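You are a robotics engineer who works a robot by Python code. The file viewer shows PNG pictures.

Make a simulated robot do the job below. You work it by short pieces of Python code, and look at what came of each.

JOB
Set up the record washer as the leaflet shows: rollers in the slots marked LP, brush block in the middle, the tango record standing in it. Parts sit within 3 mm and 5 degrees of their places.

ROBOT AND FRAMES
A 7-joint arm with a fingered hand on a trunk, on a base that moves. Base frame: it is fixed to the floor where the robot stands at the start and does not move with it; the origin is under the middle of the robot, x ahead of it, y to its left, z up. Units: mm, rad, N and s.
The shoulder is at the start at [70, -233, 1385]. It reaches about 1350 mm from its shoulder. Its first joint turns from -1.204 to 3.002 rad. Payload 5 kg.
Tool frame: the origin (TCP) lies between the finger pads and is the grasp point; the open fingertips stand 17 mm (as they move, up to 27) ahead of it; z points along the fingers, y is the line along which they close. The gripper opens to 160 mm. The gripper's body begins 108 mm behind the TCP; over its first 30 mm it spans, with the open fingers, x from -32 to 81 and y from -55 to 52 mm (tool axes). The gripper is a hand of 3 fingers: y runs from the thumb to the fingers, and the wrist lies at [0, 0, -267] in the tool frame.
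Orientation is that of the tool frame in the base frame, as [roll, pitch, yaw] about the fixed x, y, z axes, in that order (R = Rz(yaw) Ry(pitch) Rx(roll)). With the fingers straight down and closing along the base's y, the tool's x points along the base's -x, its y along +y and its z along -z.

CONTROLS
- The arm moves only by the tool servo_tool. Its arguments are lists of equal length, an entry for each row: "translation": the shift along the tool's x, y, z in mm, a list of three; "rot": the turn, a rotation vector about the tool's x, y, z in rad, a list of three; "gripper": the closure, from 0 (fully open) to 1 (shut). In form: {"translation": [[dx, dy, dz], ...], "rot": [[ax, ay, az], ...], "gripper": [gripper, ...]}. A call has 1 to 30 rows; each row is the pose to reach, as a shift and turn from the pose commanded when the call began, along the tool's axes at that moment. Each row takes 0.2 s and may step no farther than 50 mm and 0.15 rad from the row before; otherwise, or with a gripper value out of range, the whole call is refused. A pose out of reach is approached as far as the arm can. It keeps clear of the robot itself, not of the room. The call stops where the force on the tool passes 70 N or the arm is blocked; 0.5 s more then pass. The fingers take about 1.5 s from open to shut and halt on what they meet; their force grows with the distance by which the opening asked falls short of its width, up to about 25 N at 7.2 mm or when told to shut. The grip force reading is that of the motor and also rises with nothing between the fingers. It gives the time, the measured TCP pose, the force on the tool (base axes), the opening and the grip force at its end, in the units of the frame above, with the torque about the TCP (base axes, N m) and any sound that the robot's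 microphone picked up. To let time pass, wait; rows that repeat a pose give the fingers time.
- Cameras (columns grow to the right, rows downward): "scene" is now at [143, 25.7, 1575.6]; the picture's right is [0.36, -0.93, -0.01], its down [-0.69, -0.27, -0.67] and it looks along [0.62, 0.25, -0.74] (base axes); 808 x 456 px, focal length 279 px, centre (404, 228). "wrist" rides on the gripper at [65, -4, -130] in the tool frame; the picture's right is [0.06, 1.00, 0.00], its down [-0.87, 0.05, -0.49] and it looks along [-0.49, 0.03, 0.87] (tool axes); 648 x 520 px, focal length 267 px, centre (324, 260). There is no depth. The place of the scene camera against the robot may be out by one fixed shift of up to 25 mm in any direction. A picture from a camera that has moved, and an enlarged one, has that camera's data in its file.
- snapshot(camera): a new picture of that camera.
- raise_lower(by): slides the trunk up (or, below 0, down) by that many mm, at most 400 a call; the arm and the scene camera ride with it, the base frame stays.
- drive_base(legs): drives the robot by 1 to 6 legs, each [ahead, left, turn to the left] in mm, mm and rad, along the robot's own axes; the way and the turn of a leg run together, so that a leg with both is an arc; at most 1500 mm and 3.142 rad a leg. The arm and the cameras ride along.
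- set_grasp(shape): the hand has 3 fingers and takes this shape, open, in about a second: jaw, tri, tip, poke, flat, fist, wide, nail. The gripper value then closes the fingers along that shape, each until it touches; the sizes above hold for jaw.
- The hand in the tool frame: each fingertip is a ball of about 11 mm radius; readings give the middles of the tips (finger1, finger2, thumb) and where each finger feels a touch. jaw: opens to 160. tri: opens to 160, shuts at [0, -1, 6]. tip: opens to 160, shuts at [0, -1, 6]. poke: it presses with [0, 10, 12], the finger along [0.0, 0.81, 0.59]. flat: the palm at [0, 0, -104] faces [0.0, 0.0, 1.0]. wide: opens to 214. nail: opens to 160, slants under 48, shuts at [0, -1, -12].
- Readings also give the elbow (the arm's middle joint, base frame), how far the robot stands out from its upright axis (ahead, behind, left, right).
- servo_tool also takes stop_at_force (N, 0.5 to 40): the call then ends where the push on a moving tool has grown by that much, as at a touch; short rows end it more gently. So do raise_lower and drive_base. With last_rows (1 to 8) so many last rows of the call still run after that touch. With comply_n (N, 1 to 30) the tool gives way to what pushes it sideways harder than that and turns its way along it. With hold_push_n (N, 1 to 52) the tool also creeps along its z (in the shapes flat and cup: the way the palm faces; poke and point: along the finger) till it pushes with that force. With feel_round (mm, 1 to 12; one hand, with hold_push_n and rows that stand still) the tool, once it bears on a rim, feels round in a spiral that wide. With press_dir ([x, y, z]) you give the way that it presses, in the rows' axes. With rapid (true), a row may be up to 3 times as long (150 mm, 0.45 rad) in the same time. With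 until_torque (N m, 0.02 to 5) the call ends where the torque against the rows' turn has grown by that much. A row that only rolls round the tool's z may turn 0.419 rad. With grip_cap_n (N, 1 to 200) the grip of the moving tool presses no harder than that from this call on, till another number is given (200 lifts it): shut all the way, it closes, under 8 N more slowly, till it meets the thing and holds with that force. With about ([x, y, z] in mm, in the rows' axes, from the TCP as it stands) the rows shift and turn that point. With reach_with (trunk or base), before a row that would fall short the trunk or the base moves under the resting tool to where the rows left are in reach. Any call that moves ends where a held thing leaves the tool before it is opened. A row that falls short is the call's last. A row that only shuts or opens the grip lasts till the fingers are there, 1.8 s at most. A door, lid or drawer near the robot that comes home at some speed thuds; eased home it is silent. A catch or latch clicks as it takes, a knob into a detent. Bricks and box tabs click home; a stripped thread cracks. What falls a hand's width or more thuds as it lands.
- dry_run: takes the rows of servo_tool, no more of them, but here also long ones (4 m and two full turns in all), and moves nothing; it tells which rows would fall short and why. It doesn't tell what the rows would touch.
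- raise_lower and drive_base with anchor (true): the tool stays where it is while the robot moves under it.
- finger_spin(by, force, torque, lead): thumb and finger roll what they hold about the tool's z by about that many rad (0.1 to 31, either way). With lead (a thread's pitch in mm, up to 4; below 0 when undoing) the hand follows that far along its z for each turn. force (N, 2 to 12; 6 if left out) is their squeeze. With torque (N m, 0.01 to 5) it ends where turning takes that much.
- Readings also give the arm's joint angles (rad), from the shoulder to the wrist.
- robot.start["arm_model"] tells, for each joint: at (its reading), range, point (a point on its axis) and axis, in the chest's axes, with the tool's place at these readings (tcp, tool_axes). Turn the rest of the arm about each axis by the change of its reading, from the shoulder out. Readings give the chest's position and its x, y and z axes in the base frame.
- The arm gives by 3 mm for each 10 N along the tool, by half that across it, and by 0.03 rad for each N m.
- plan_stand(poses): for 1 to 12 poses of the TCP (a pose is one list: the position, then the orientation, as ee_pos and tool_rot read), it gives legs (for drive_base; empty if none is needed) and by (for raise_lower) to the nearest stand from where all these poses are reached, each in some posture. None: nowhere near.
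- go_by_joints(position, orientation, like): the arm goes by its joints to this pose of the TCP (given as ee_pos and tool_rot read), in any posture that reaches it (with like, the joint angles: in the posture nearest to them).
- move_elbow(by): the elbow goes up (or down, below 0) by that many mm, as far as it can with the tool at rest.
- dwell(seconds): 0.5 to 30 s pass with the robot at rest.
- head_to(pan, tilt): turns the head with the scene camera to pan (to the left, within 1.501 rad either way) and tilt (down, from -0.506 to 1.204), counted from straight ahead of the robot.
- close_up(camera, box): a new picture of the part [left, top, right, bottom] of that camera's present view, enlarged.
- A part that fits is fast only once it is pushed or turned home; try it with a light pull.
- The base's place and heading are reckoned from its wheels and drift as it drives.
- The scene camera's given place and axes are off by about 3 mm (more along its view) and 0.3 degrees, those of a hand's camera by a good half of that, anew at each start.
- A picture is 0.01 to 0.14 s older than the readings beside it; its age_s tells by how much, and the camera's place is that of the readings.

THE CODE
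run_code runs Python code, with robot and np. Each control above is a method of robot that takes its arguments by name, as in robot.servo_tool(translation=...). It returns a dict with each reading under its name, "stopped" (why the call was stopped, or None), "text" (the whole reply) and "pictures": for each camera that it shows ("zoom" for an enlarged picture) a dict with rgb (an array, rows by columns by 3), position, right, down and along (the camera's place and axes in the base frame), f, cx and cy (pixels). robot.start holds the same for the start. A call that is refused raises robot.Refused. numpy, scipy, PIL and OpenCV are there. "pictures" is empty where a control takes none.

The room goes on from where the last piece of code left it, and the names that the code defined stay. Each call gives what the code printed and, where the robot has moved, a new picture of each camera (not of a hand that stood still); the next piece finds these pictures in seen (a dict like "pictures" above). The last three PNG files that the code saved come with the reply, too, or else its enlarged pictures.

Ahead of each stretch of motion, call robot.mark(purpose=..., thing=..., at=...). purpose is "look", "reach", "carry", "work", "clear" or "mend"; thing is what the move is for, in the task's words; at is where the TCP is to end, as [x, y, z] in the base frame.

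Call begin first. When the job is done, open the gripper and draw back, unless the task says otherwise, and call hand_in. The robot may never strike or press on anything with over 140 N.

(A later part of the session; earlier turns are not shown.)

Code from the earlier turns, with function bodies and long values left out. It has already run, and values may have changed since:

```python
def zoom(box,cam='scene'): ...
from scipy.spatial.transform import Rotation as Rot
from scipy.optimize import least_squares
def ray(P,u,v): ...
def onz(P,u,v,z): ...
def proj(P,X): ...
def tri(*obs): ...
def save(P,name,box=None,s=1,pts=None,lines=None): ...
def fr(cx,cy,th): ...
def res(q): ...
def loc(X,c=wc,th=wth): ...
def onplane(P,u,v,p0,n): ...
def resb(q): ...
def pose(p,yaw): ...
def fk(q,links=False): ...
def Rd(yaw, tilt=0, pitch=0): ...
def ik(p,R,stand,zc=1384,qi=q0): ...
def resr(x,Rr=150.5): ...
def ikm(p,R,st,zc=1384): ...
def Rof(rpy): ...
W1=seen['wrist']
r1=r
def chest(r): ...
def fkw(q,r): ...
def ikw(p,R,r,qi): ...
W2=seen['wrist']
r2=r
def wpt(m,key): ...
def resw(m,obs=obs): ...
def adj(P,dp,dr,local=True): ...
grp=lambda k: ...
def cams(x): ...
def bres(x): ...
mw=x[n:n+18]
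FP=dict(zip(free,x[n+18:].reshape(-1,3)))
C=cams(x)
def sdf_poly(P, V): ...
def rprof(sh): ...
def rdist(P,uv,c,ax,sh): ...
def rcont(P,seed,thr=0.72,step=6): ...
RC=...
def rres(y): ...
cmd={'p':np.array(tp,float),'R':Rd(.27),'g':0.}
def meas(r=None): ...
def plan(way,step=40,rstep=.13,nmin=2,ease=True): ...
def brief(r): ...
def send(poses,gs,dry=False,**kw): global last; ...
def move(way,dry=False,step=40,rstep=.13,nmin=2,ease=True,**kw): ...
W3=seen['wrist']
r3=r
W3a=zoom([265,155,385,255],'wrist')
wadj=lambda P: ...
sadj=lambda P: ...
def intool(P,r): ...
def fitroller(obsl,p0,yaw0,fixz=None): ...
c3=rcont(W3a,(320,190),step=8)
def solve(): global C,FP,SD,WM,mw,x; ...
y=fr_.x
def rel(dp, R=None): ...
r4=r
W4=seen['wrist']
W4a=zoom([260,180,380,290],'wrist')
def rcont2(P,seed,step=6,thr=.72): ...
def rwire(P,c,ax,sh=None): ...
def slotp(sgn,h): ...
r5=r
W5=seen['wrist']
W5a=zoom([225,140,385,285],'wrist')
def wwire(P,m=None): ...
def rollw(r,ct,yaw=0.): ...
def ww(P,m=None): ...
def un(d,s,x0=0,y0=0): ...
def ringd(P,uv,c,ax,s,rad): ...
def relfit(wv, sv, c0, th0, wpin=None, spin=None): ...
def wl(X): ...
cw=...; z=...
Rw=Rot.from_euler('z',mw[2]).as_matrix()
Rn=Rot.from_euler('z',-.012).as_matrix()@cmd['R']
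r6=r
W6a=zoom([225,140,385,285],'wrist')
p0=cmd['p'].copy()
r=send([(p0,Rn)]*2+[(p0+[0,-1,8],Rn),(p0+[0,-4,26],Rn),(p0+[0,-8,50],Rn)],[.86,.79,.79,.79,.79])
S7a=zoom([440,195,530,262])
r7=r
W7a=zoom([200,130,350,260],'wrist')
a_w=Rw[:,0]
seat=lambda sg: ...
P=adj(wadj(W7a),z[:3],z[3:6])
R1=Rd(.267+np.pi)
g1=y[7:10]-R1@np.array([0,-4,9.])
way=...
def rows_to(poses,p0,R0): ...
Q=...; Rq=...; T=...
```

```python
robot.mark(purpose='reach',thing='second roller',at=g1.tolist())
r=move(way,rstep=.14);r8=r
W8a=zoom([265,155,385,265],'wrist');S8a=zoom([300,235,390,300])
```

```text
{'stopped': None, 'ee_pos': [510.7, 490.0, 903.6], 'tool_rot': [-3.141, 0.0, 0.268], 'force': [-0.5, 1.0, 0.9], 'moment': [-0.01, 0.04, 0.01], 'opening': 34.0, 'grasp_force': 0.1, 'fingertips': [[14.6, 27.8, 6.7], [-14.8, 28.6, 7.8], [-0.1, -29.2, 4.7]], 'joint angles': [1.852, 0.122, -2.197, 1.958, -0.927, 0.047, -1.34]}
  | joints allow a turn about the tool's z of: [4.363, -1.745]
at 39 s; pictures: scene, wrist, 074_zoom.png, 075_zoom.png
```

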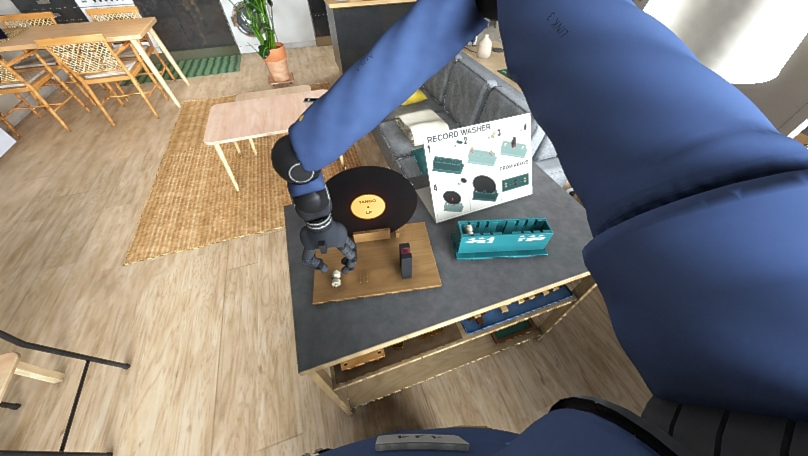

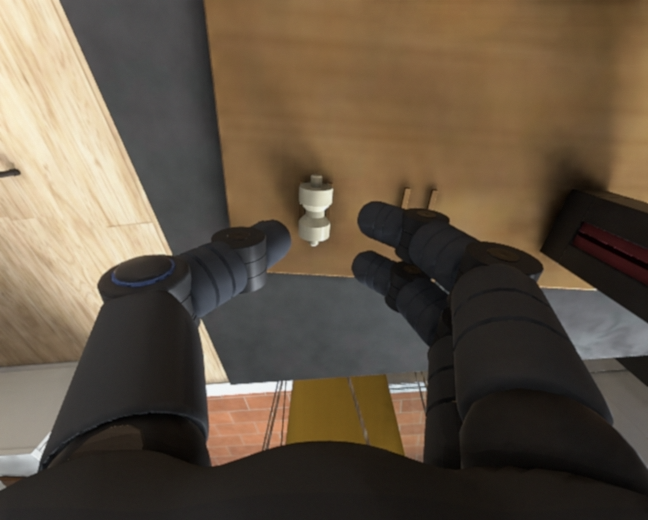

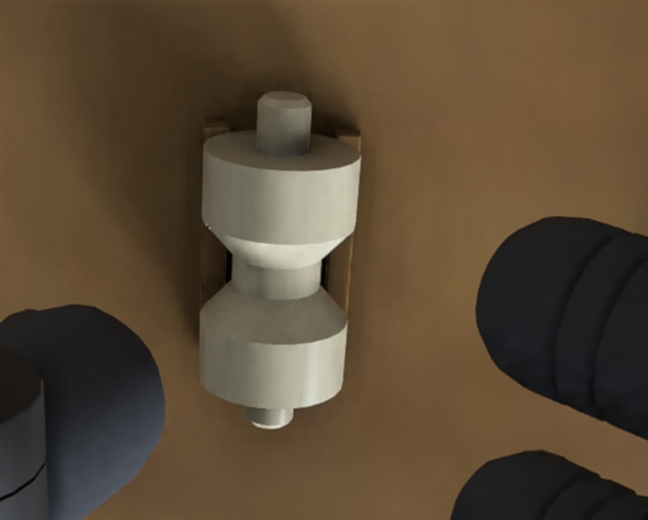

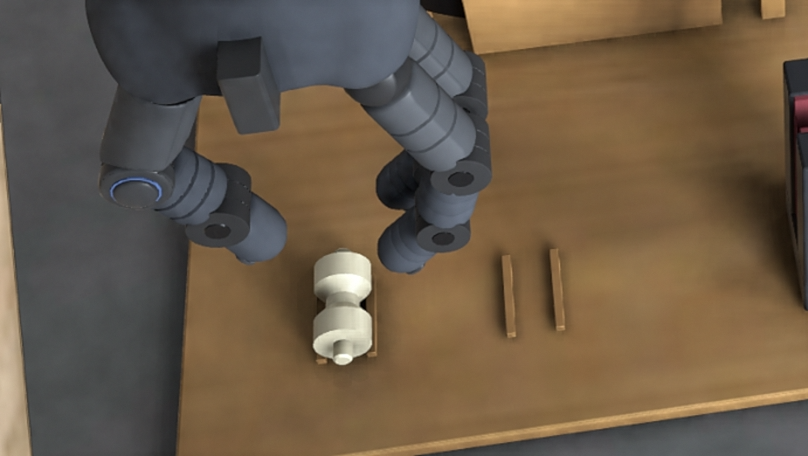

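```python
c8=rcont2(W8a,(280,200),step=8)
f8=fitroller([(wadj(W8a),c8)],y[7:10],.267,1);print(f8)
f3=fitroller([(wadj(W3a),c3)],y[11:14],.265,1);print(f3)
print(fitroller([(wadj(W8a),c8),(C['W2c'],RC[1][0][1])],y[7:10],.267,1))
CT=np.mean([intool(P,rr_)['position'] for P,rr_ in[(W1,r1),(W2,r2),(W3,r3),(W4,r4),(W5,r5),(W6a,r6),(W7a,r7),(W8a,r8)]],0);print('cam in tool',CT)
def tcpc(P,r):
    # TCP estimated from the camera's given place
    p,R=meas(r);return P['position']-R@CT,R
for P,rr_,f in((W3a,r3,f3),(W8a,r8,f8)):
    p,R=tcpc(P,rr_);c=f[0][:3];o=wadj(P)['position'];c2=o+(c-o)*(843-o[2])/(c[2]-o[2]);print(p,R.T@(c-p),R.T@(c2-p))
p,R=tcpc(W4a,r4);print('first grasp',p,R.T@(y[11:14]-p))
p,R=tcpc(W5a,r5);Q=cw[0];Mq=np.stack([Q['right'],Q['down'],Q['along']],1);Q0=wadj(W5a);M0=np.stack([Q0['right'],Q0['down'],Q0['along']],1)
print('held',R.T@(Q0['position']+M0@Mq.T@(z[12:15]-Q['position'])-p))
p=f8[0];save(W8a,'a.png',s=1.3,pts=c8,lines=rwire(wadj(W8a),p[:3],np.array([np.cos(p[3]),np.sin(p[3]),0])))
```

```text
(array([502.76, 493.86, 832.86,   0.27,  -0.  ]), np.float64(0.7137804047270985))
(array([531.04, 416.42, 841.22,   0.26,   0.  ]), np.float64(0.31954362998509506))
(array([508.48, 494.77, 841.48,   0.27,  -0.  ]), np.float64(0.9383652662267763))
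cam in tool [  64.67   -4.45 -131.09]
[530.6  417.52 905.3 ] [-0.45 -1.28 64.07] [ 0.14 -1.31 62.3 ]
[512.6  488.96 901.91] [-8.19 -7.29 69.06] [-4.51 -7.14 58.91]
first grasp [529.13 422.36 851.66] [ 0.48 -5.93  8.63]
held [-1.33 -5.25 11.29]
at 39 s; pictures: a.png
```

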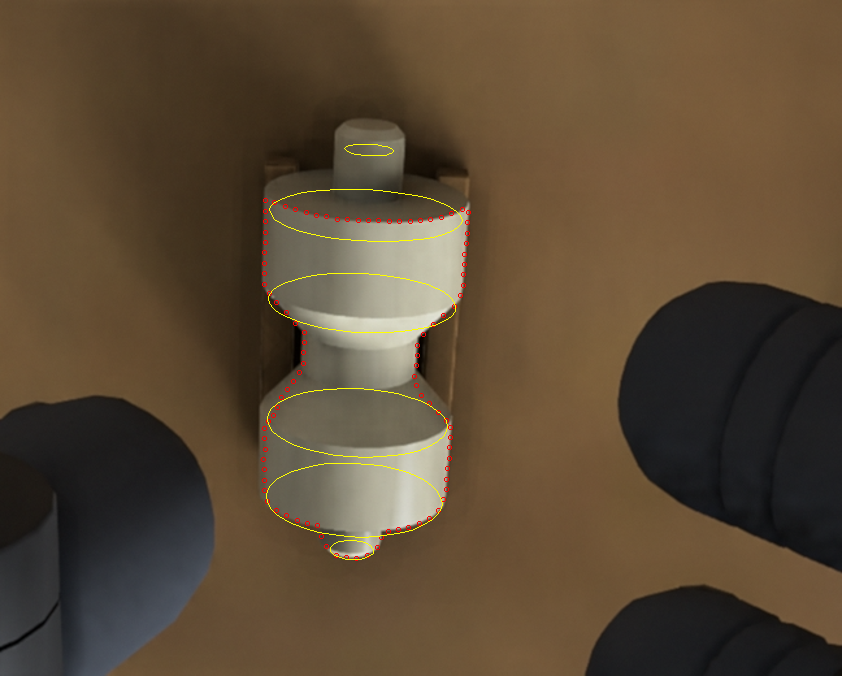

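```python
def ringfit(P,rings,c0,th):
    def f(q):
        ax=np.array([np.cos(q[3]),np.sin(q[3]),0]);return np.concatenate([ringd(P,uv,q[:3],ax,s,12.0) for s,uv in rings])
    s=least_squares(f,[*c0,th],loss='soft_l1',x_scale='jac');return s.x,np.abs(s.fun).mean()
R8=[(19,[(203,148),(230,134),(250,131),(315,135),(350,146),(361,158),(330,169),(280,169),(230,162)]),(8,[(215,230),(250,241),(290,244),(335,240),(355,227)]),(-8,[(200,320),(230,337),(270,343),(320,341),(346,327)]),(-19,[(199,376),(220,397),(265,408),(310,405),(342,388)])]
f8=ringfit(wadj(W8a),R8,y[7:10],.267);print(f8)
R3=[(-19,[(238,132),(265,119),(295,116),(360,121),(400,131),(412,143),(380,155),(325,156),(265,147)]),(-8,[(240,222),(275,235),(320,239),(370,237),(402,227)]),(8,[(231,320),(262,343),(310,351),(360,347),(393,330)]),(19,[(229,384),(255,410),(305,422),(355,417),(386,398)])]
f3=ringfit(wadj(W3a),R3,y[11:14],.265);print(f3)
for P,rr_,f in((W3a,r3,f3),(W8a,r8,f8)):
    p,R=tcpc(P,rr_);c=f[0][:3];o=wadj(P)['position'];c2=o+(c-o)*(843-o[2])/(c[2]-o[2]);print(p,R.T@(c-p),R.T@(c2-p))
p=f8[0];save(W8a,'a.png',s=1.3,lines=rwire(wadj(W8a),p[:3],np.array([np.cos(p[3]),np.sin(p[3]),0])))
```

```text
(array([506.65, 494.88, 839.43,   0.27]), np.float64(0.7478704007125314))
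(array([530.89, 416.82, 841.47,   0.27]), np.float64(0.8666226661860645))
[530.6  417.52 905.3 ] [-0.41 -0.85 63.82] [ 0.1  -0.88 62.3 ]
[512.6  488.96 901.91] [-4.17 -7.25 62.49] [-2.9  -7.19 58.91]
at 39 s; pictures: a.png
```

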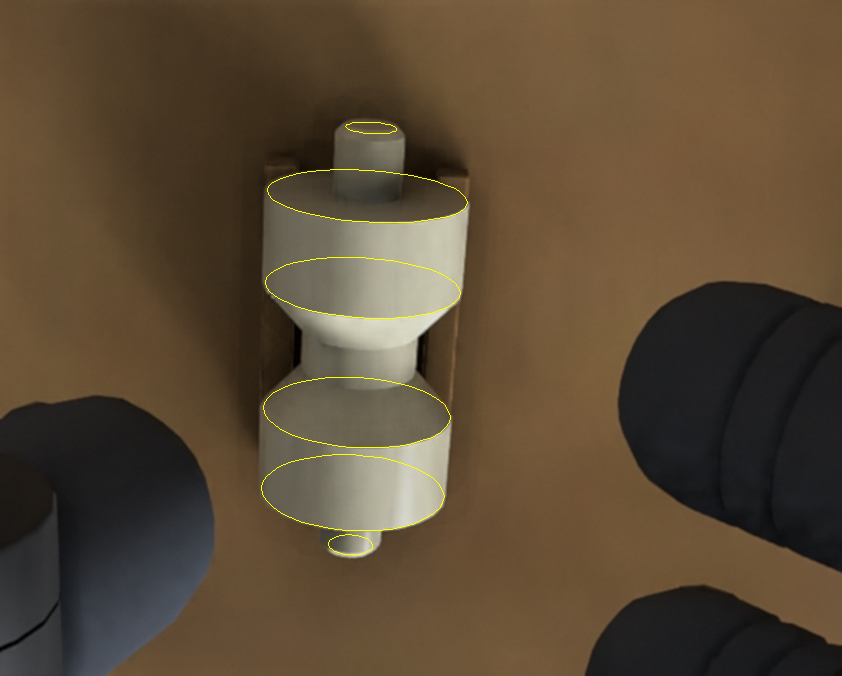

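```python
p0=cmd['p'].copy();Rg=cmd['R'];dl=Rg@np.array([-2.9,-2.6,52.0]);pg=p0+dl
ps=[(p0+dl*np.array([a,a,b]),Rg) for a,b in((.6,.3),(1,.65),(1,.9),(1,1))]+[(pg,Rg)]*2
r=send(ps,[.775]*4+[1,1],grip_cap_n=10);r9=r
W9a=zoom([260,180,380,290],'wrist')
```

```text
{'stopped': None, 'ee_pos': [507.0, 491.3, 850.6], 'tool_rot': [-3.138, -0.001, 0.266], 'force': [-0.1, 0.9, 0.8], 'moment': [0.03, 0.01, -0.03], 'opening': 15.3, 'grasp_force': 6.5, 'fingertips': [[15.4, 17.2, 5.8], [-14.9, 17.9, 5.4], [-0.2, -19.9, 5.5]], 'joint angles': [1.784, 0.098, -2.236, 1.922, -0.897, -0.01, -1.353]}
  | mean force: [-0.28, 0.93, 0.04]
  | touch: [[15.7, 7.6, 8.4], [-14.7, 9.1, 7.1], [-3.2, -12.7, 5.6]]
  | joints allow a turn about the tool's z of: [4.538, -1.745]
at 41 s; pictures: scene, wrist, 078_zoom.png
```

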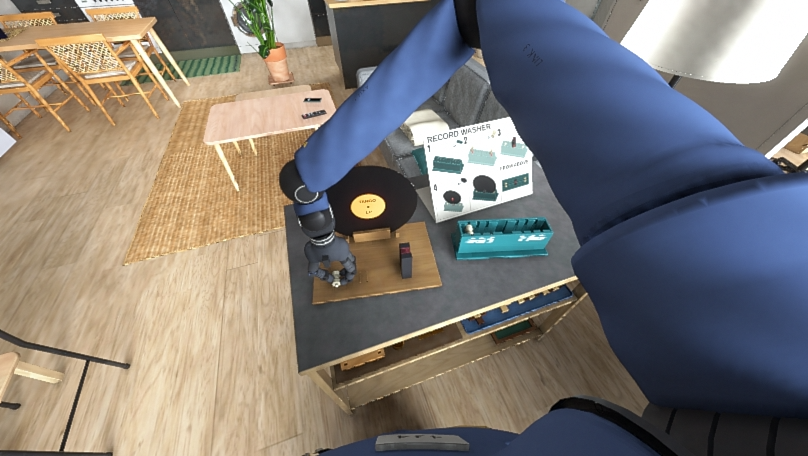

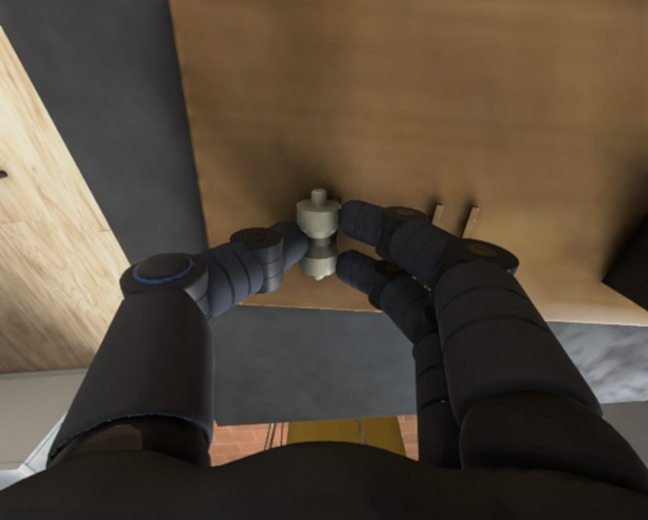

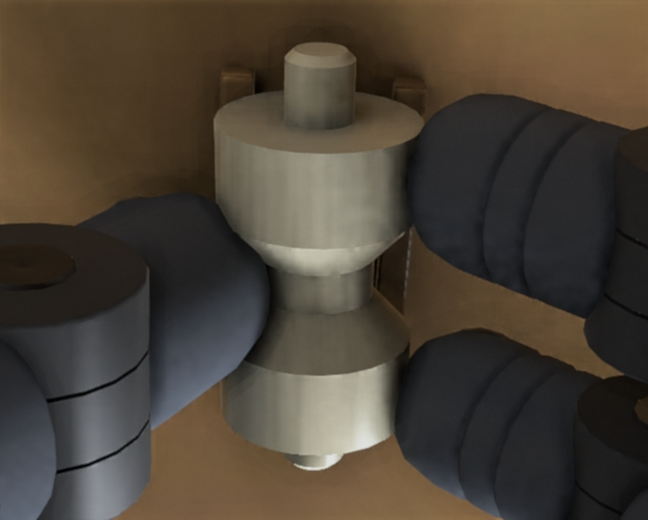

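```python
ct=np.array([-1.0,-4.2,9.5])
Rq=Rd(mw[2]+np.pi,-.61);ph=slotp(-1,28)-Rq@ct;print(ph)
way=[(cmd['p']+[0,0,50],cmd['R']),((525,440,985),Rd(.25+np.pi,-.05)),((570,250,1015),Rd(.22+np.pi,-.2)),((660,30,1010),Rd(.18+np.pi,-.45)),(ph+[-6,14,32],Rq),(ph,Rq)]
move(way,dry=True,step=38)
robot.mark(purpose='carry',thing='second roller',at=(slotp(-1,-4)-Rq@ct).tolist())
r=move(way,step=38);r10=r
W10a=zoom([225,140,385,285],'wrist');W10b=zoom([0,130,250,345],'wrist');S10a=zoom([495,190,570,250])
```

```text
[ 721.53 -108.36  953.62]
23 rows: every row is in reach
fingertips at the last pose, as now bent (base frame): [[739.0, -123.0, 959.0], [709.0, -129.0, 959.0], [719.0, -95.0, 939.0]]
{'stopped': None, 'ee_pos': [720.2, -108.9, 954.0], 'tool_rot': [2.531, 0.001, 0.166], 'force': [0.4, -0.2, -1.1], 'moment': [0.01, 0.03, -0.01], 'opening': 15.3, 'grasp_force': 7.2, 'fingertips': [[15.4, 17.2, 5.8], [-15.0, 18.1, 7.1], [-0.2, -19.9, 5.5]], 'joint angles': [2.011, 0.766, -2.555, 1.951, -1.417, -0.164, -1.922]}
  | touch: [[15.3, 8.0, 7.5], [-15.8, 8.4, 7.6], [-1.5, -13.3, 5.7]]
  | joints allow a turn about the tool's z of: [4.887, -1.047]
at 46 s; pictures: scene, wrist, 082_zoom.png, 083_zoom.png, 084_zoom.png
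```

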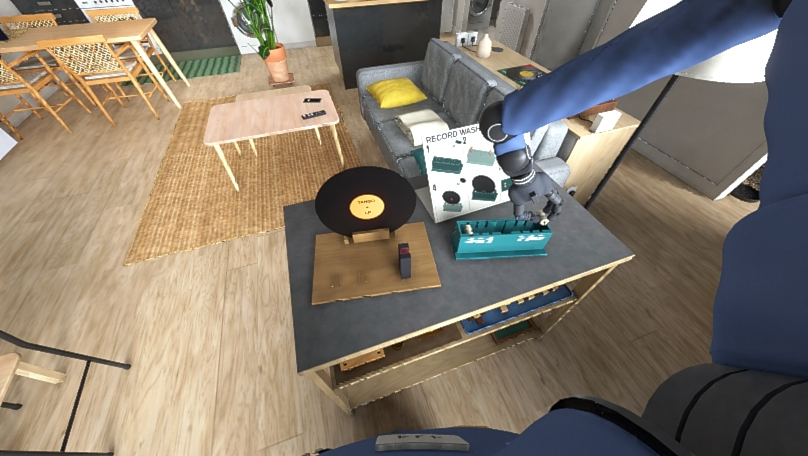

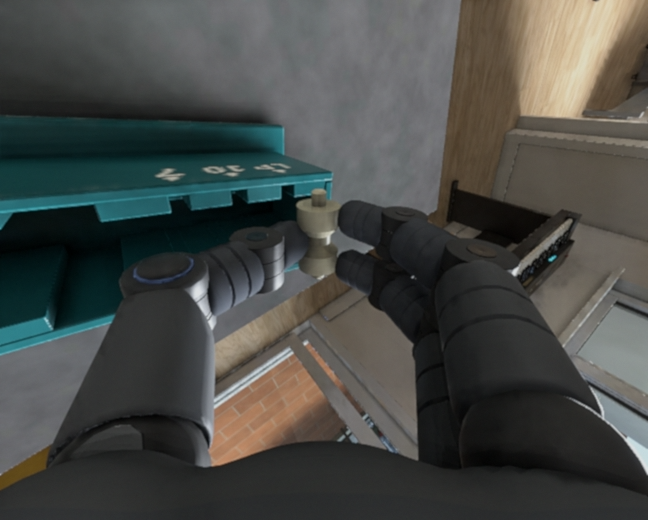

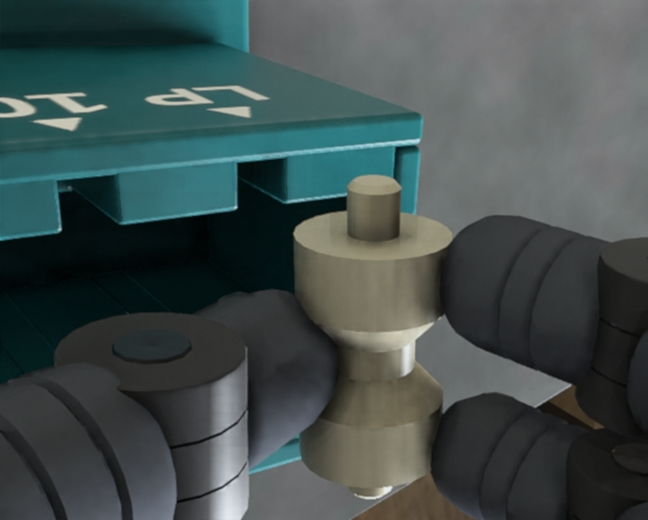

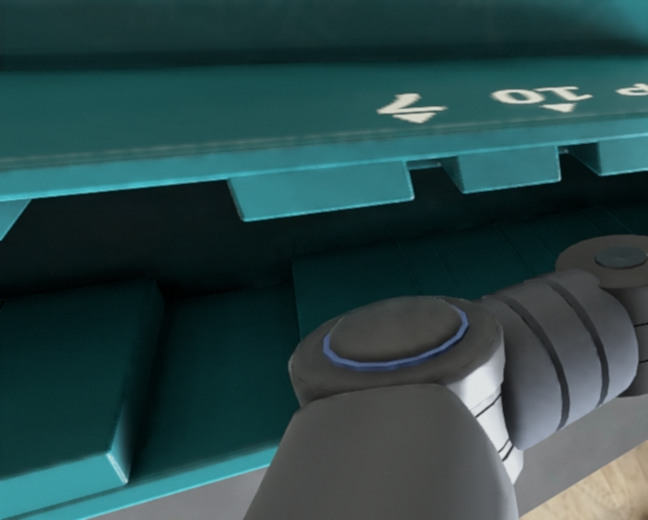

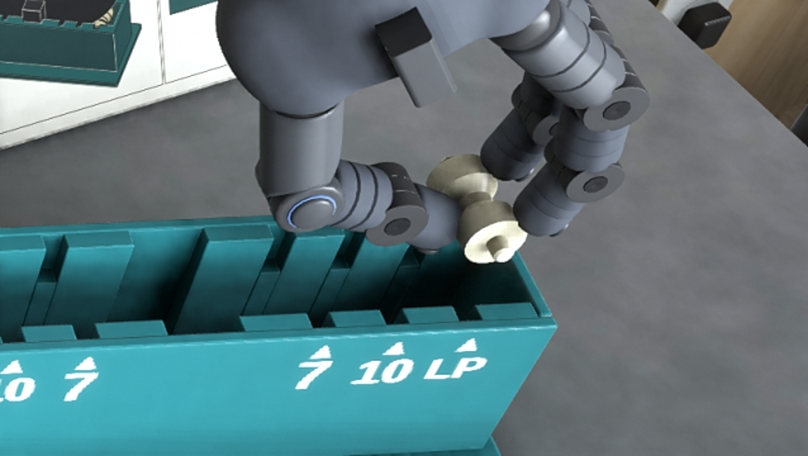

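```python
oa={('f',1):(287,202),('f',2):(237,208),('f',3):(121,223),('f',4):(60,231),('F',-1):(423,114)}
ob={('f',5):(463,193),('f',6):(413,199),('f',7):(245,221),('n',8):(108,453)}
os_={('n',0):(531,303),('n',1):(474,306),('n',2):(453,307),('n',3):(402,309),('n',4):(381,310),('n',5):(329,312),('n',6):(307,313),('n',7):(240,316),('n',8):(163,320),('n',9):(95,323),('n',10):(73,325),('n',11):(22,327),('f',8):(133,245),('f',7):(206,242),('f',6):(273,238),('N',-1):(558,325)}
rw=[(1,'Lb',[(294,234),(315,217),(340,212),(405,214),(440,223),(452,236),(420,254),(375,259),(325,253)]),(1,'s1',[(322,326),(365,331),(410,328),(440,315)]),(-1,'s1',[(322,420),(365,427),(405,422),(435,410),(443,398)]),(-1,'Lb',[(301,452),(320,475),(365,487),(405,483),(430,470)])]
rs=[(-1,'Lb',[(464,250),(470,260),(490,263),(520,251),(527,237),(518,223),(495,223),(475,234)]),(1,'Lb',[(428,181),(440,163),(465,154),(480,156)])]
z2_,(cw2,cs2)=relfit([(W10a,oa,rw),(W10b,ob,[])],[(S10a,os_,rs)],slotp(-1,28),mw[2],(1,np.array((375,184))),(-1,np.array((504,255))))
print('roller in washer frame',wl(z2_[12:15]),'yaw err',z2_[15]-mw[2],'pitch',z2_[16])
z_,_=relfit([(W10a,oa,rw),(W10b,ob,[])],[],slotp(-1,28),mw[2],(1,np.array((375,184))))
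print('wrist only',wl(z_[12:15]),z_[15]-mw[2],z_[16])
ax=np.array([np.cos(z2_[15])*np.cos(z2_[16]),np.sin(z2_[15])*np.cos(z2_[16]),np.sin(z2_[16])])
save(W10a,'a.png',s=1.5,lines=ww(cw2[0])+rwire(cw2[0],z2_[12:15],ax));save(S10a,'c.png',box=(300,130,600,350),s=3,lines=ww(cs2[0])+rwire(cs2[0],z2_[12:15],ax))
```

```text
wrist corr [ 2.36 -2.77 -3.12] [0.69 0.64 0.95] scene corr [1.93 0.54 1.05] [0.09 1.1  0.78] R 11.951323748691538 res 0.6948260876495498
sd [0.14 0.21 0.26 0.01 0.01]
roller in washer frame [   5.12 -111.94   29.98] yaw err 0.028155336164866818 pitch -0.034644496530646475
wrist corr [ 2.3  -2.83 -3.03] [0.57 0.96 0.46] scene corr [ 0.  0. -0.] [ 0. -0. -0.] R 11.91738257408979 res 0.7120869702759063
sd [0.25 0.41 0.57 0.01 0.01]
wrist only [   5.12 -111.99   29.93] 0.03215251711153455 -0.03595809292100692
at 46 s; pictures: a.png, c.png
```

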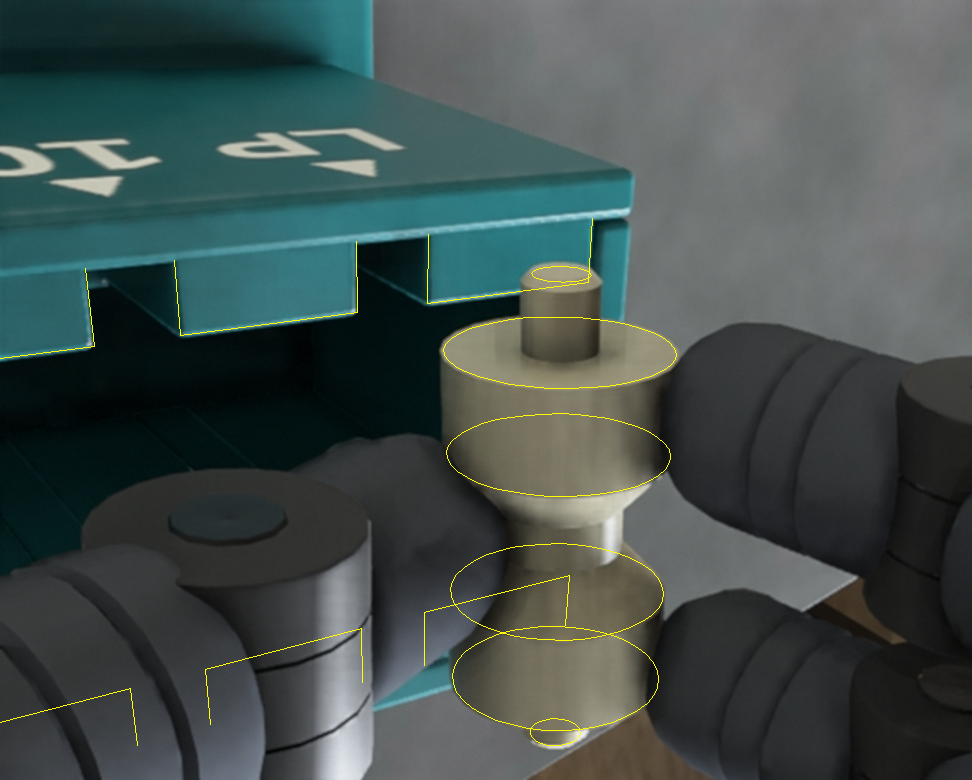

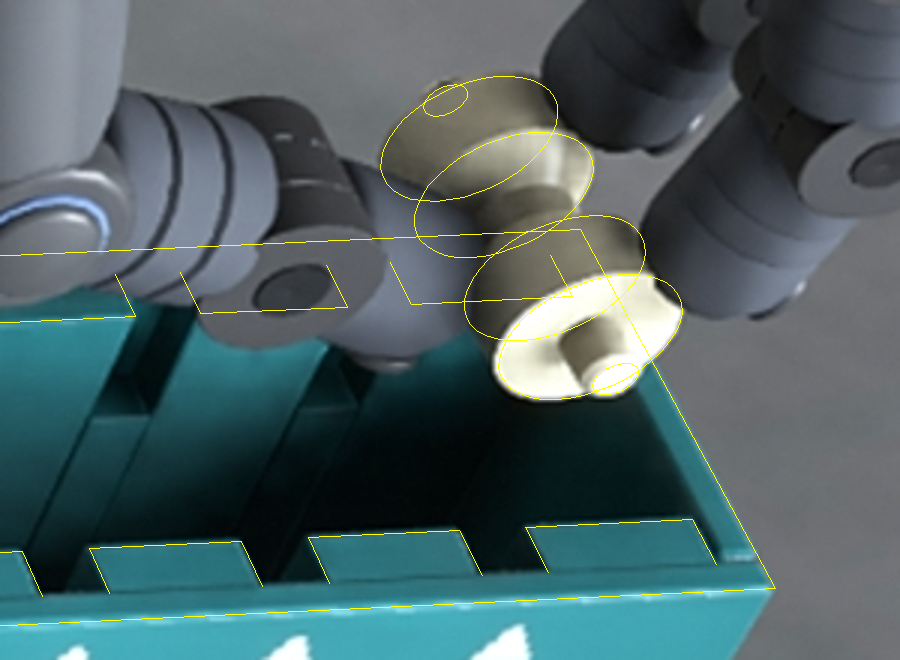

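```python
def corr(dloc,dyaw=0,dpitch=0,pt=None):
    # new commanded pose: turn about tool point pt, shift by dloc in washer axes; dpitch>0 raises the far end
    pt=ct if pt is None else pt
    Rn=(Rot.from_rotvec(-Rw[:,1]*dpitch)*Rot.from_euler('z',dyaw)).as_matrix()@cmd['R']
    return cmd['p']+cmd['R']@pt+Rw@np.array(dloc,float)-Rn@pt,Rn
pn,Rn=corr([-5.1,3.8,0],-.024,.025)
p0=cmd['p'].copy()
ps=[(p0+(pn-p0)*a+[0,0,-h],Rn) for a,h in((.6,4),(1,10),(1,16),(1,19))]
send(ps,[1]*4,dry=True)
r=send(ps,[1]*4,stop_at_force=3);r11=r
W11a=zoom([225,140,385,285],'wrist');W11b=zoom([0,130,250,345],'wrist');S11a=zoom([495,190,570,250])
```

```text
4 rows: every row is in reach
fingertips at the last pose, as now bent (base frame): [[732.0, -120.0, 940.0], [703.0, -126.0, 939.0], [714.0, -92.0, 920.0]]
{'stopped': None, 'ee_pos': [715.4, -105.4, 935.2], 'tool_rot': [2.531, -0.024, 0.141], 'force': [-0.8, -0.3, -0.6], 'moment': [-0.01, -0.03, 0.02], 'opening': 14.9, 'grasp_force': 7.2, 'fingertips': [[15.4, 17.2, 5.8], [-15.0, 18.1, 7.1], [-0.2, -19.9, 5.5]], 'joint angles': [1.977, 0.761, -2.552, 1.955, -1.405, -0.192, -1.862]}
  | touch: [[14.7, 8.4, 7.8], [-15.1, 8.4, 8.7], [-1.7, -13.0, 7.4]]
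  | joints allow a turn about the tool's z of: [4.887, -1.047]
at 48 s; pictures: scene, wrist, 088_zoom.png, 089_zoom.png, 090_zoom.png
```

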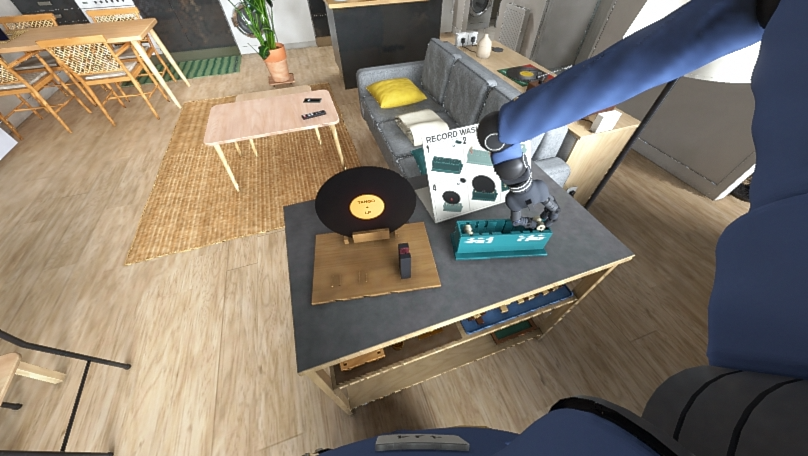

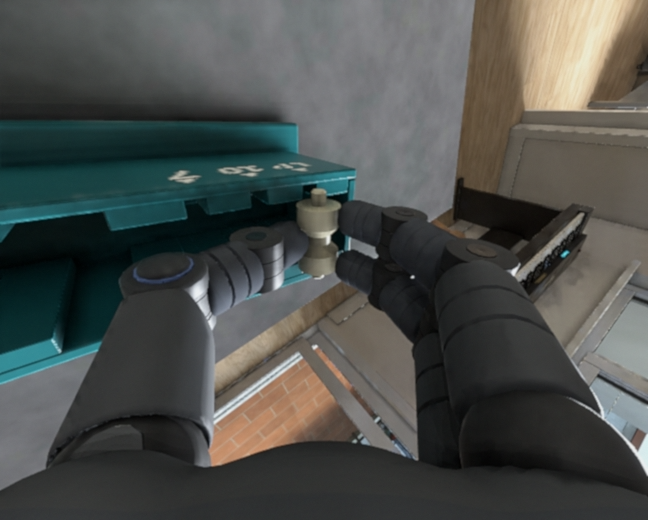

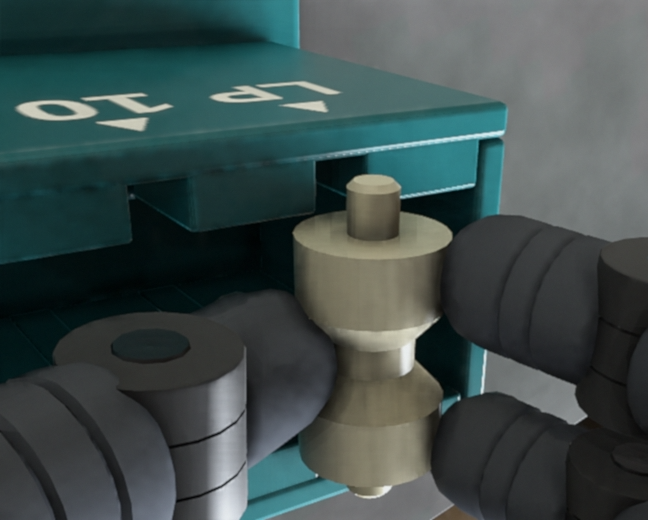

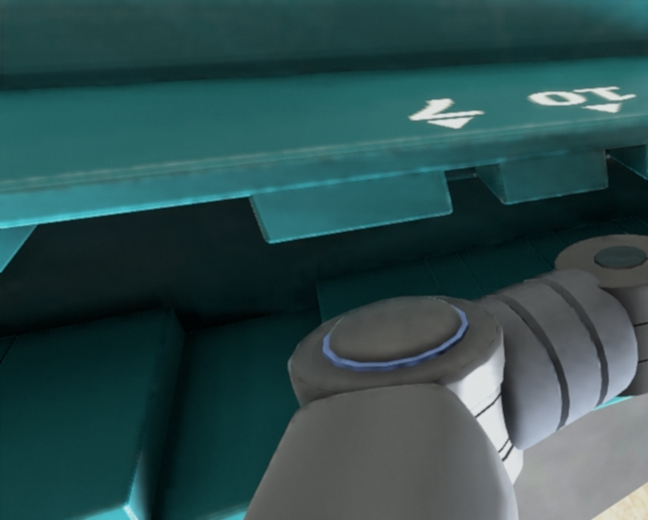

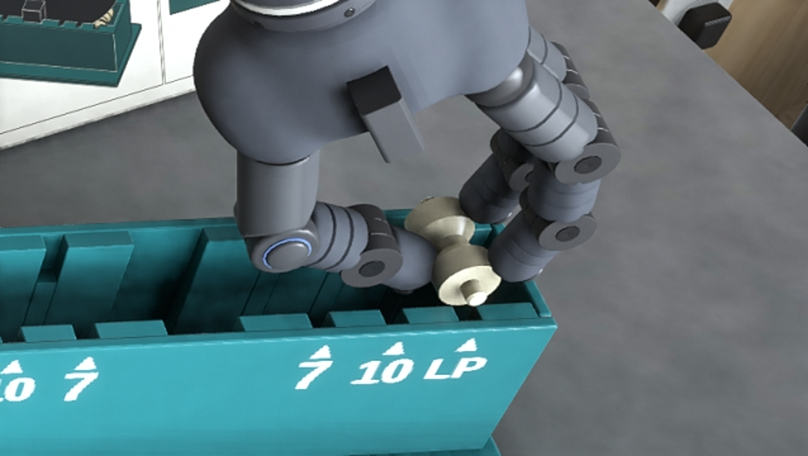

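```python
oa={('f',0):(475,184),('f',2):(314,212),('f',3):(193,231),('f',4):(131,241),('F',-1):(508,103)}
ob={('f',5):(504,204),('f',6):(452,212),('f',7):(269,243),('n',8):(128,503)}
os2={k:v for k,v in os_.items() if k!=('f',6)}
rs2=[(-1,'Lb',[(439,293),(446,303),(464,305),(494,293),(501,280),(492,265),(470,265),(450,276)]),(1,'Lb',[(405,224),(417,205),(440,196),(456,198)])]
z3_,(cw3,cs3)=relfit([(W11a,oa,rw),(W11b,ob,[])],[(S11a,os2,rs2)],slotp(-1,11),mw[2],(1,np.array((375,183))),(-1,np.array((478,299))))
print('roller in washer frame',wl(z3_[12:15]),'yaw err',z3_[15]-mw[2],'pitch',z3_[16])
```

```text
wrist corr [ 0.59 -3.63 -2.87] [-0.42 -1.32 -1.63] scene corr [1.83 0.81 0.6 ] [0.85 1.37 0.9 ] R 11.965990464787252 res 0.6299018326806912
sd [0.13 0.18 0.24 0.01 0.01]
roller in washer frame [   0.31 -107.49   10.7 ] yaw err 0.004709787952559025 pitch -0.010056709553139963
at 48 s; pictures: none, as the robot has not moved
```

```python
pn,Rn=corr([-.3,-.65,0])
ps=[(pn+[0,0,-h],Rn) for h in (3,6,9,12,14,15.5)]
r=send(ps,[1]*len(ps),stop_at_force=3);r12=r
W12a=zoom([225,140,385,285],'wrist');S12a=zoom([495,190,570,250])
```

```text
{'stopped': "stopped in row 6: the force on the tool changed by as much as was asked; the commanded pose now lies on the row's line, as far along as the tool got", 'ee_pos': [715.3, -107.3, 920.6], 'tool_rot': [2.531, -0.024, 0.141], 'force': [-0.4, -0.6, 0.5], 'moment': [-0.01, -0.03, 0.0], 'opening': 13.3, 'grasp_force': 7.8, 'fingertips': [[15.4, 17.2, 5.8], [-15.0, 18.1, 7.1], [-0.2, -19.9, 5.5]], 'joint angles': [1.953, 0.757, -2.552, 1.943, -1.393, -0.204, -1.861]}
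  | touch: [[15.2, 7.1, 8.0], [-16.1, 9.7, 7.7], [-2.7, -12.6, 7.4]]
  | joints allow a turn about the tool's z of: [4.887, -1.047]
  | stopped in row 6: the force on the tool changed by as much as was asked; the commanded pose now lies on the row's line, as far along as the tool got
at 50 s; pictures: scene, wrist, 093_zoom.png, 094_zoom.png
```

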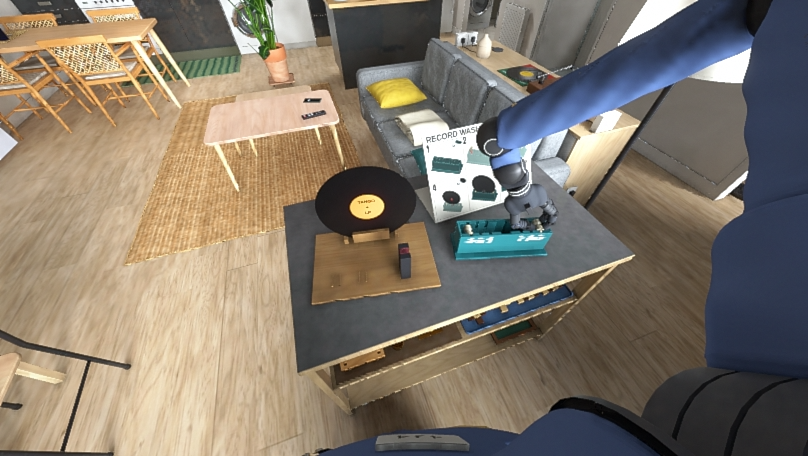

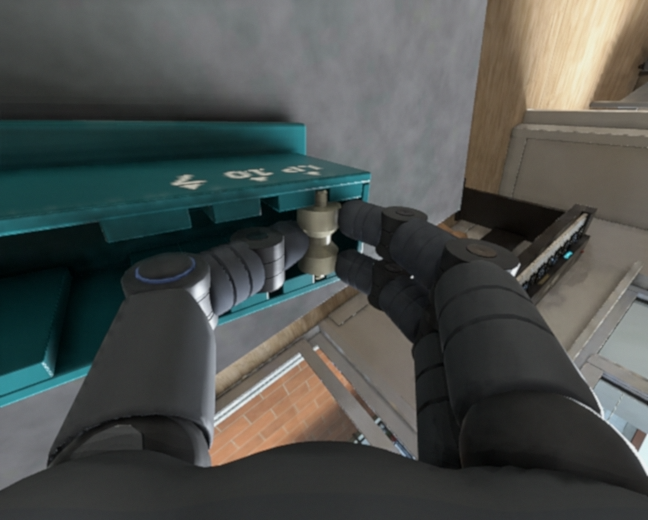

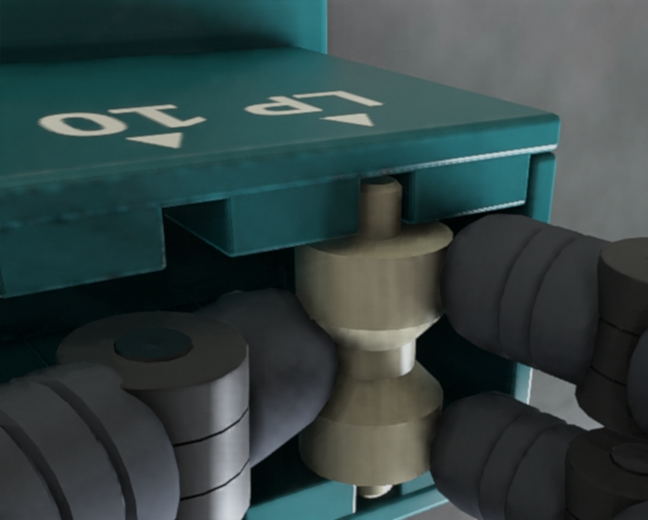

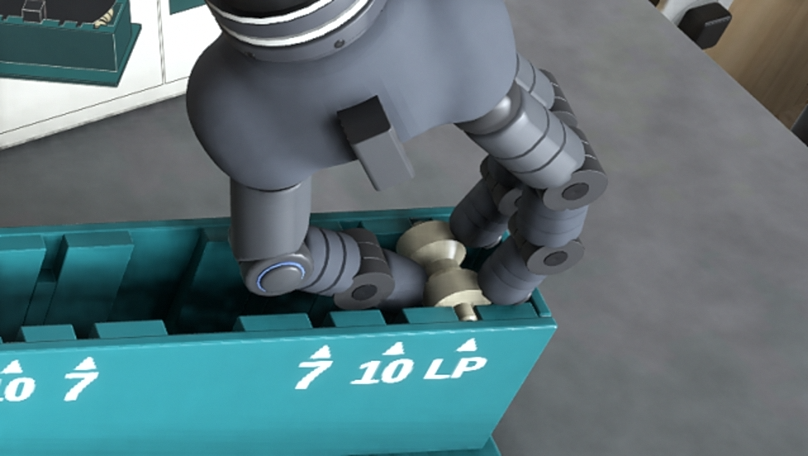

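```python
cmd['R']=Rn
p0=cmd['p'].copy();bw=Rw[:,1]
robot.mark(purpose='clear',thing='second roller',at=(p0+bw*8+[0,0,50]).tolist())
r=send([(p0,Rn)]*2+[(p0+bw*1+[0,0,8],Rn),(p0+bw*4+[0,0,26],Rn),(p0+bw*12+[0,0,50],Rn)],[.86,.79,.79,.79,.79])
S13a=zoom([495,190,570,250])
BC=np.mean([FP[k] for k in('bNL','bNR','bFL','bFR')],0);print(BC)
Rb=Rd(.265+np.pi)
way=[((670,30,1010),Rd(.19+np.pi,-.35),.74),((590,220,1010),Rd(.25+np.pi,-.08),.69),((BC[0]-1,BC[1],978),Rb,.69)]
robot.mark(purpose='reach',thing='brush block',at=[BC[0],BC[1],933])
r=move(way);r14=r
W14a=zoom([230,150,410,330],'wrist');S14a=zoom([365,220,445,285])
```

```text
{'stopped': None, 'ee_pos': [713.8, -93.7, 972.3], 'tool_rot': [2.531, -0.025, 0.143], 'force': [0.1, 0.3, 0.7], 'moment': [0.0, 0.03, -0.01], 'opening': 31.7, 'grasp_force': 0.0, 'fingertips': [[14.3, 26.8, 7.0], [-14.6, 28.6, 6.7], [0.1, -28.6, 4.8]], 'joint angles': [2.025, 0.763, -2.524, 1.984, -1.452, -0.152, -1.855]}
  | joints allow a turn about the tool's z of: [4.887, -1.047]
[563.6  291.86 937.88]
{'stopped': None, 'ee_pos': [560.4, 294.2, 979.3], 'tool_rot': [-3.139, -0.001, 0.267], 'force': [-0.3, -0.1, 0.7], 'moment': [0.0, 0.0, 0.01], 'opening': 49.6, 'grasp_force': 0.1, 'fingertips': [[15.4, 34.7, 6.5], [-15.3, 35.0, 5.4], [0.9, -35.4, 5.1]], 'joint angles': [1.915, 0.562, -2.135, 2.187, -1.105, 0.026, -1.553]}
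  | joints allow a turn about the tool's z of: [4.538, -1.396]
at 55 s; pictures: scene, wrist, 097_zoom.png, 099_zoom.png, 100_zoom.png
```

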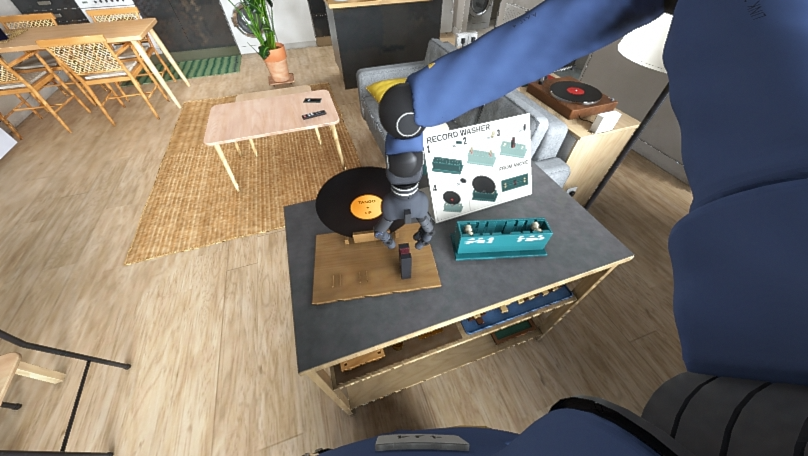

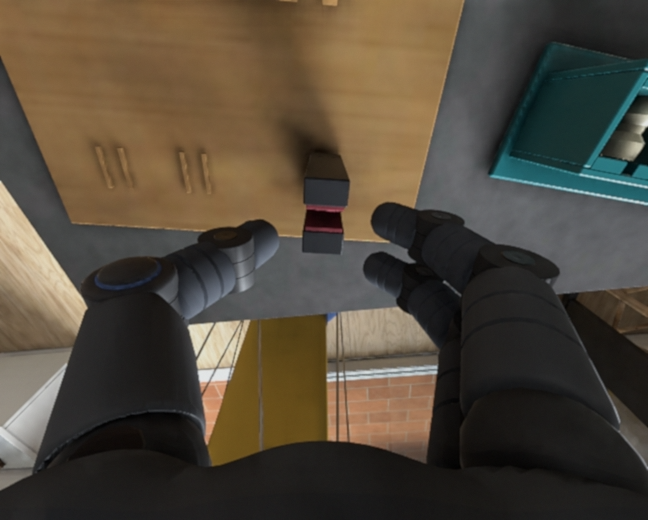

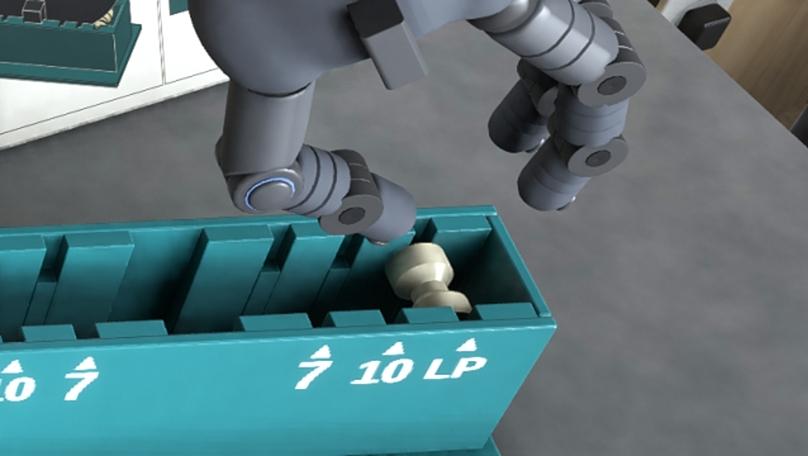

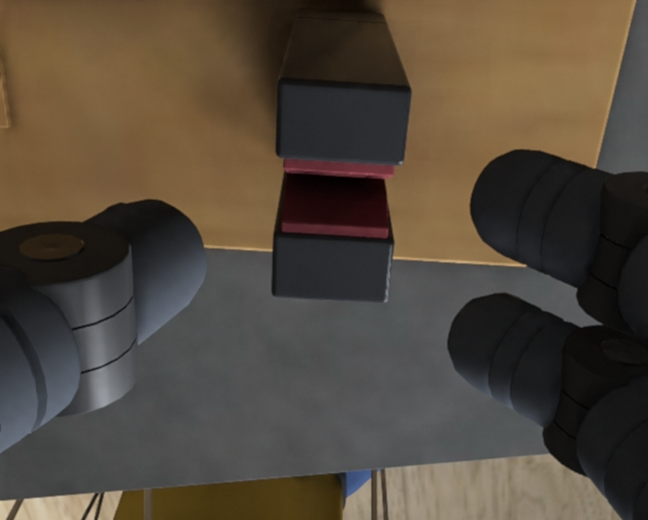

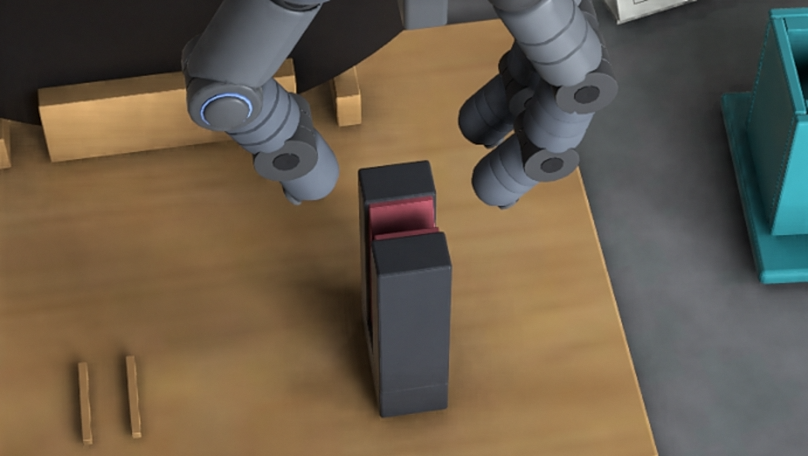

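```python
def bpt(dim,key):
    W,D,Hh,g=dim;a,b,t=key   # a: -2,-1,1,2 (near outer, near inner, far inner, far outer); b: +1 left; t: 1 top
    return np.array([np.sign(a)*(D/2 if abs(a)==2 else g/2),b*W/2,0 if t else -Hh])
bo={'W2d':{(-2,1,1):(413,180),(-2,-1,1):(268,171),(-1,1,1):(400,270),(-1,-1,1):(257,262),(1,1,1):(383,359),(1,-1,1):(245,352),(2,1,1):(372,441),(2,-1,1):(236,433),(-2,1,0):(338,113),(-2,-1,0):(224,106)},
'W3c':{(-2,1,1):(66,178),(-1,1,1):(124,301),(1,1,1):(178,408),(2,1,1):(224,501),(2,-1,1):(42,492),(-2,1,0):(485,58),(-2,-1,0):(367,50)},
'S1p':{(-2,1,1):(631,193),(-2,-1,1):(707,182),(2,1,1):(611,84),(2,-1,1):(684,74),(-2,1,0):(634,339),(-2,-1,0):(703,331)},
'Zb':{(-2,1,0):(344,377),(-2,-1,0):(422,383),(-2,1,1):(308,207),(-2,-1,1):(393,212),(2,1,1):(339,85),(2,-1,1):(421,91),(2,-1,0):(446,268)}}
o14={(2,1,1):(277,79),(2,-1,1):(412,87),(1,1,1):(276,156),(1,-1,1):(404,165),(-1,1,1):(273,232),(-1,-1,1):(394,239),(-2,1,1):(272,296),(-2,-1,1):(388,302),(2,1,0):(297,9),(2,-1,0):(384,13)}
def f(q):
    Rz=Rot.from_euler('z',q[3]).as_matrix();R=[proj(C[k],q[:3]+Rz@bpt(q[4:8],kk))-uv for k,o in bo.items() for kk,uv in o.items()]
    Rz=Rot.from_euler('z',q[11]).as_matrix();R+=[proj(wadj(W14a),q[8:11]+Rz@bpt(q[4:8],kk))-uv for kk,uv in o14.items()]
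    return np.concatenate(R)
s=least_squares(f,[*BC,.265,30,55,107,20,*BC,.265],loss='soft_l1',x_scale='jac');q=s.x;print(q,q[3],q[11],np.abs(s.fun).mean());BD=q[4:8]
p,R=tcpc(W14a,r14);print('top centre in tool',R.T@(q[8:11]-p))
```

```text
[563.65 291.89 937.79   0.27  29.32  53.44 106.93  18.58 562.54 291.55 938.2    0.27] 0.2672538213117999 0.26975584376503575 0.8352357033666415
top centre in tool [-0.93  0.33 40.13]
at 55 s; pictures: none, as the robot has not moved
```

```python
p0=cmd['p'].copy();Rg=cmd['R'];dl=Rg@np.array([-.6,1.0,44.5]);pg=p0+dl
ps=[(p0+dl*np.array([a,a,b]),Rg) for a,b in((.6,.3),(1,.65),(1,.9),(1,1))]+[(pg,Rg)]*2
r=send(ps,[.69]*4+[1,1],grip_cap_n=14);r15=r
W15a=zoom([230,150,410,330],'wrist');S15a=zoom([365,220,445,285])
```

```text
{'stopped': None, 'ee_pos': [563.2, 291.8, 934.5], 'tool_rot': [-3.137, -0.001, 0.267], 'force': [-0.2, -0.1, 0.8], 'moment': [0.02, 0.03, 0.0], 'opening': 24.2, 'grasp_force': 14.2, 'fingertips': [[15.4, 21.6, 5.8], [-15.5, 21.0, 5.9], [-0.2, -22.5, 4.5]], 'joint angles': [1.854, 0.55, -2.169, 2.157, -1.068, -0.038, -1.578]}
  | mean force: [-0.17, -0.04, 0.43]
  | touch: [[15.2, 14.5, 5.7], [-15.2, 13.3, 6.3], [2.2, -14.8, 6.2]]
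  | joints allow a turn about the tool's z of: [4.538, -1.396]
at 58 s; pictures: scene, wrist, 103_zoom.png, 104_zoom.png
```

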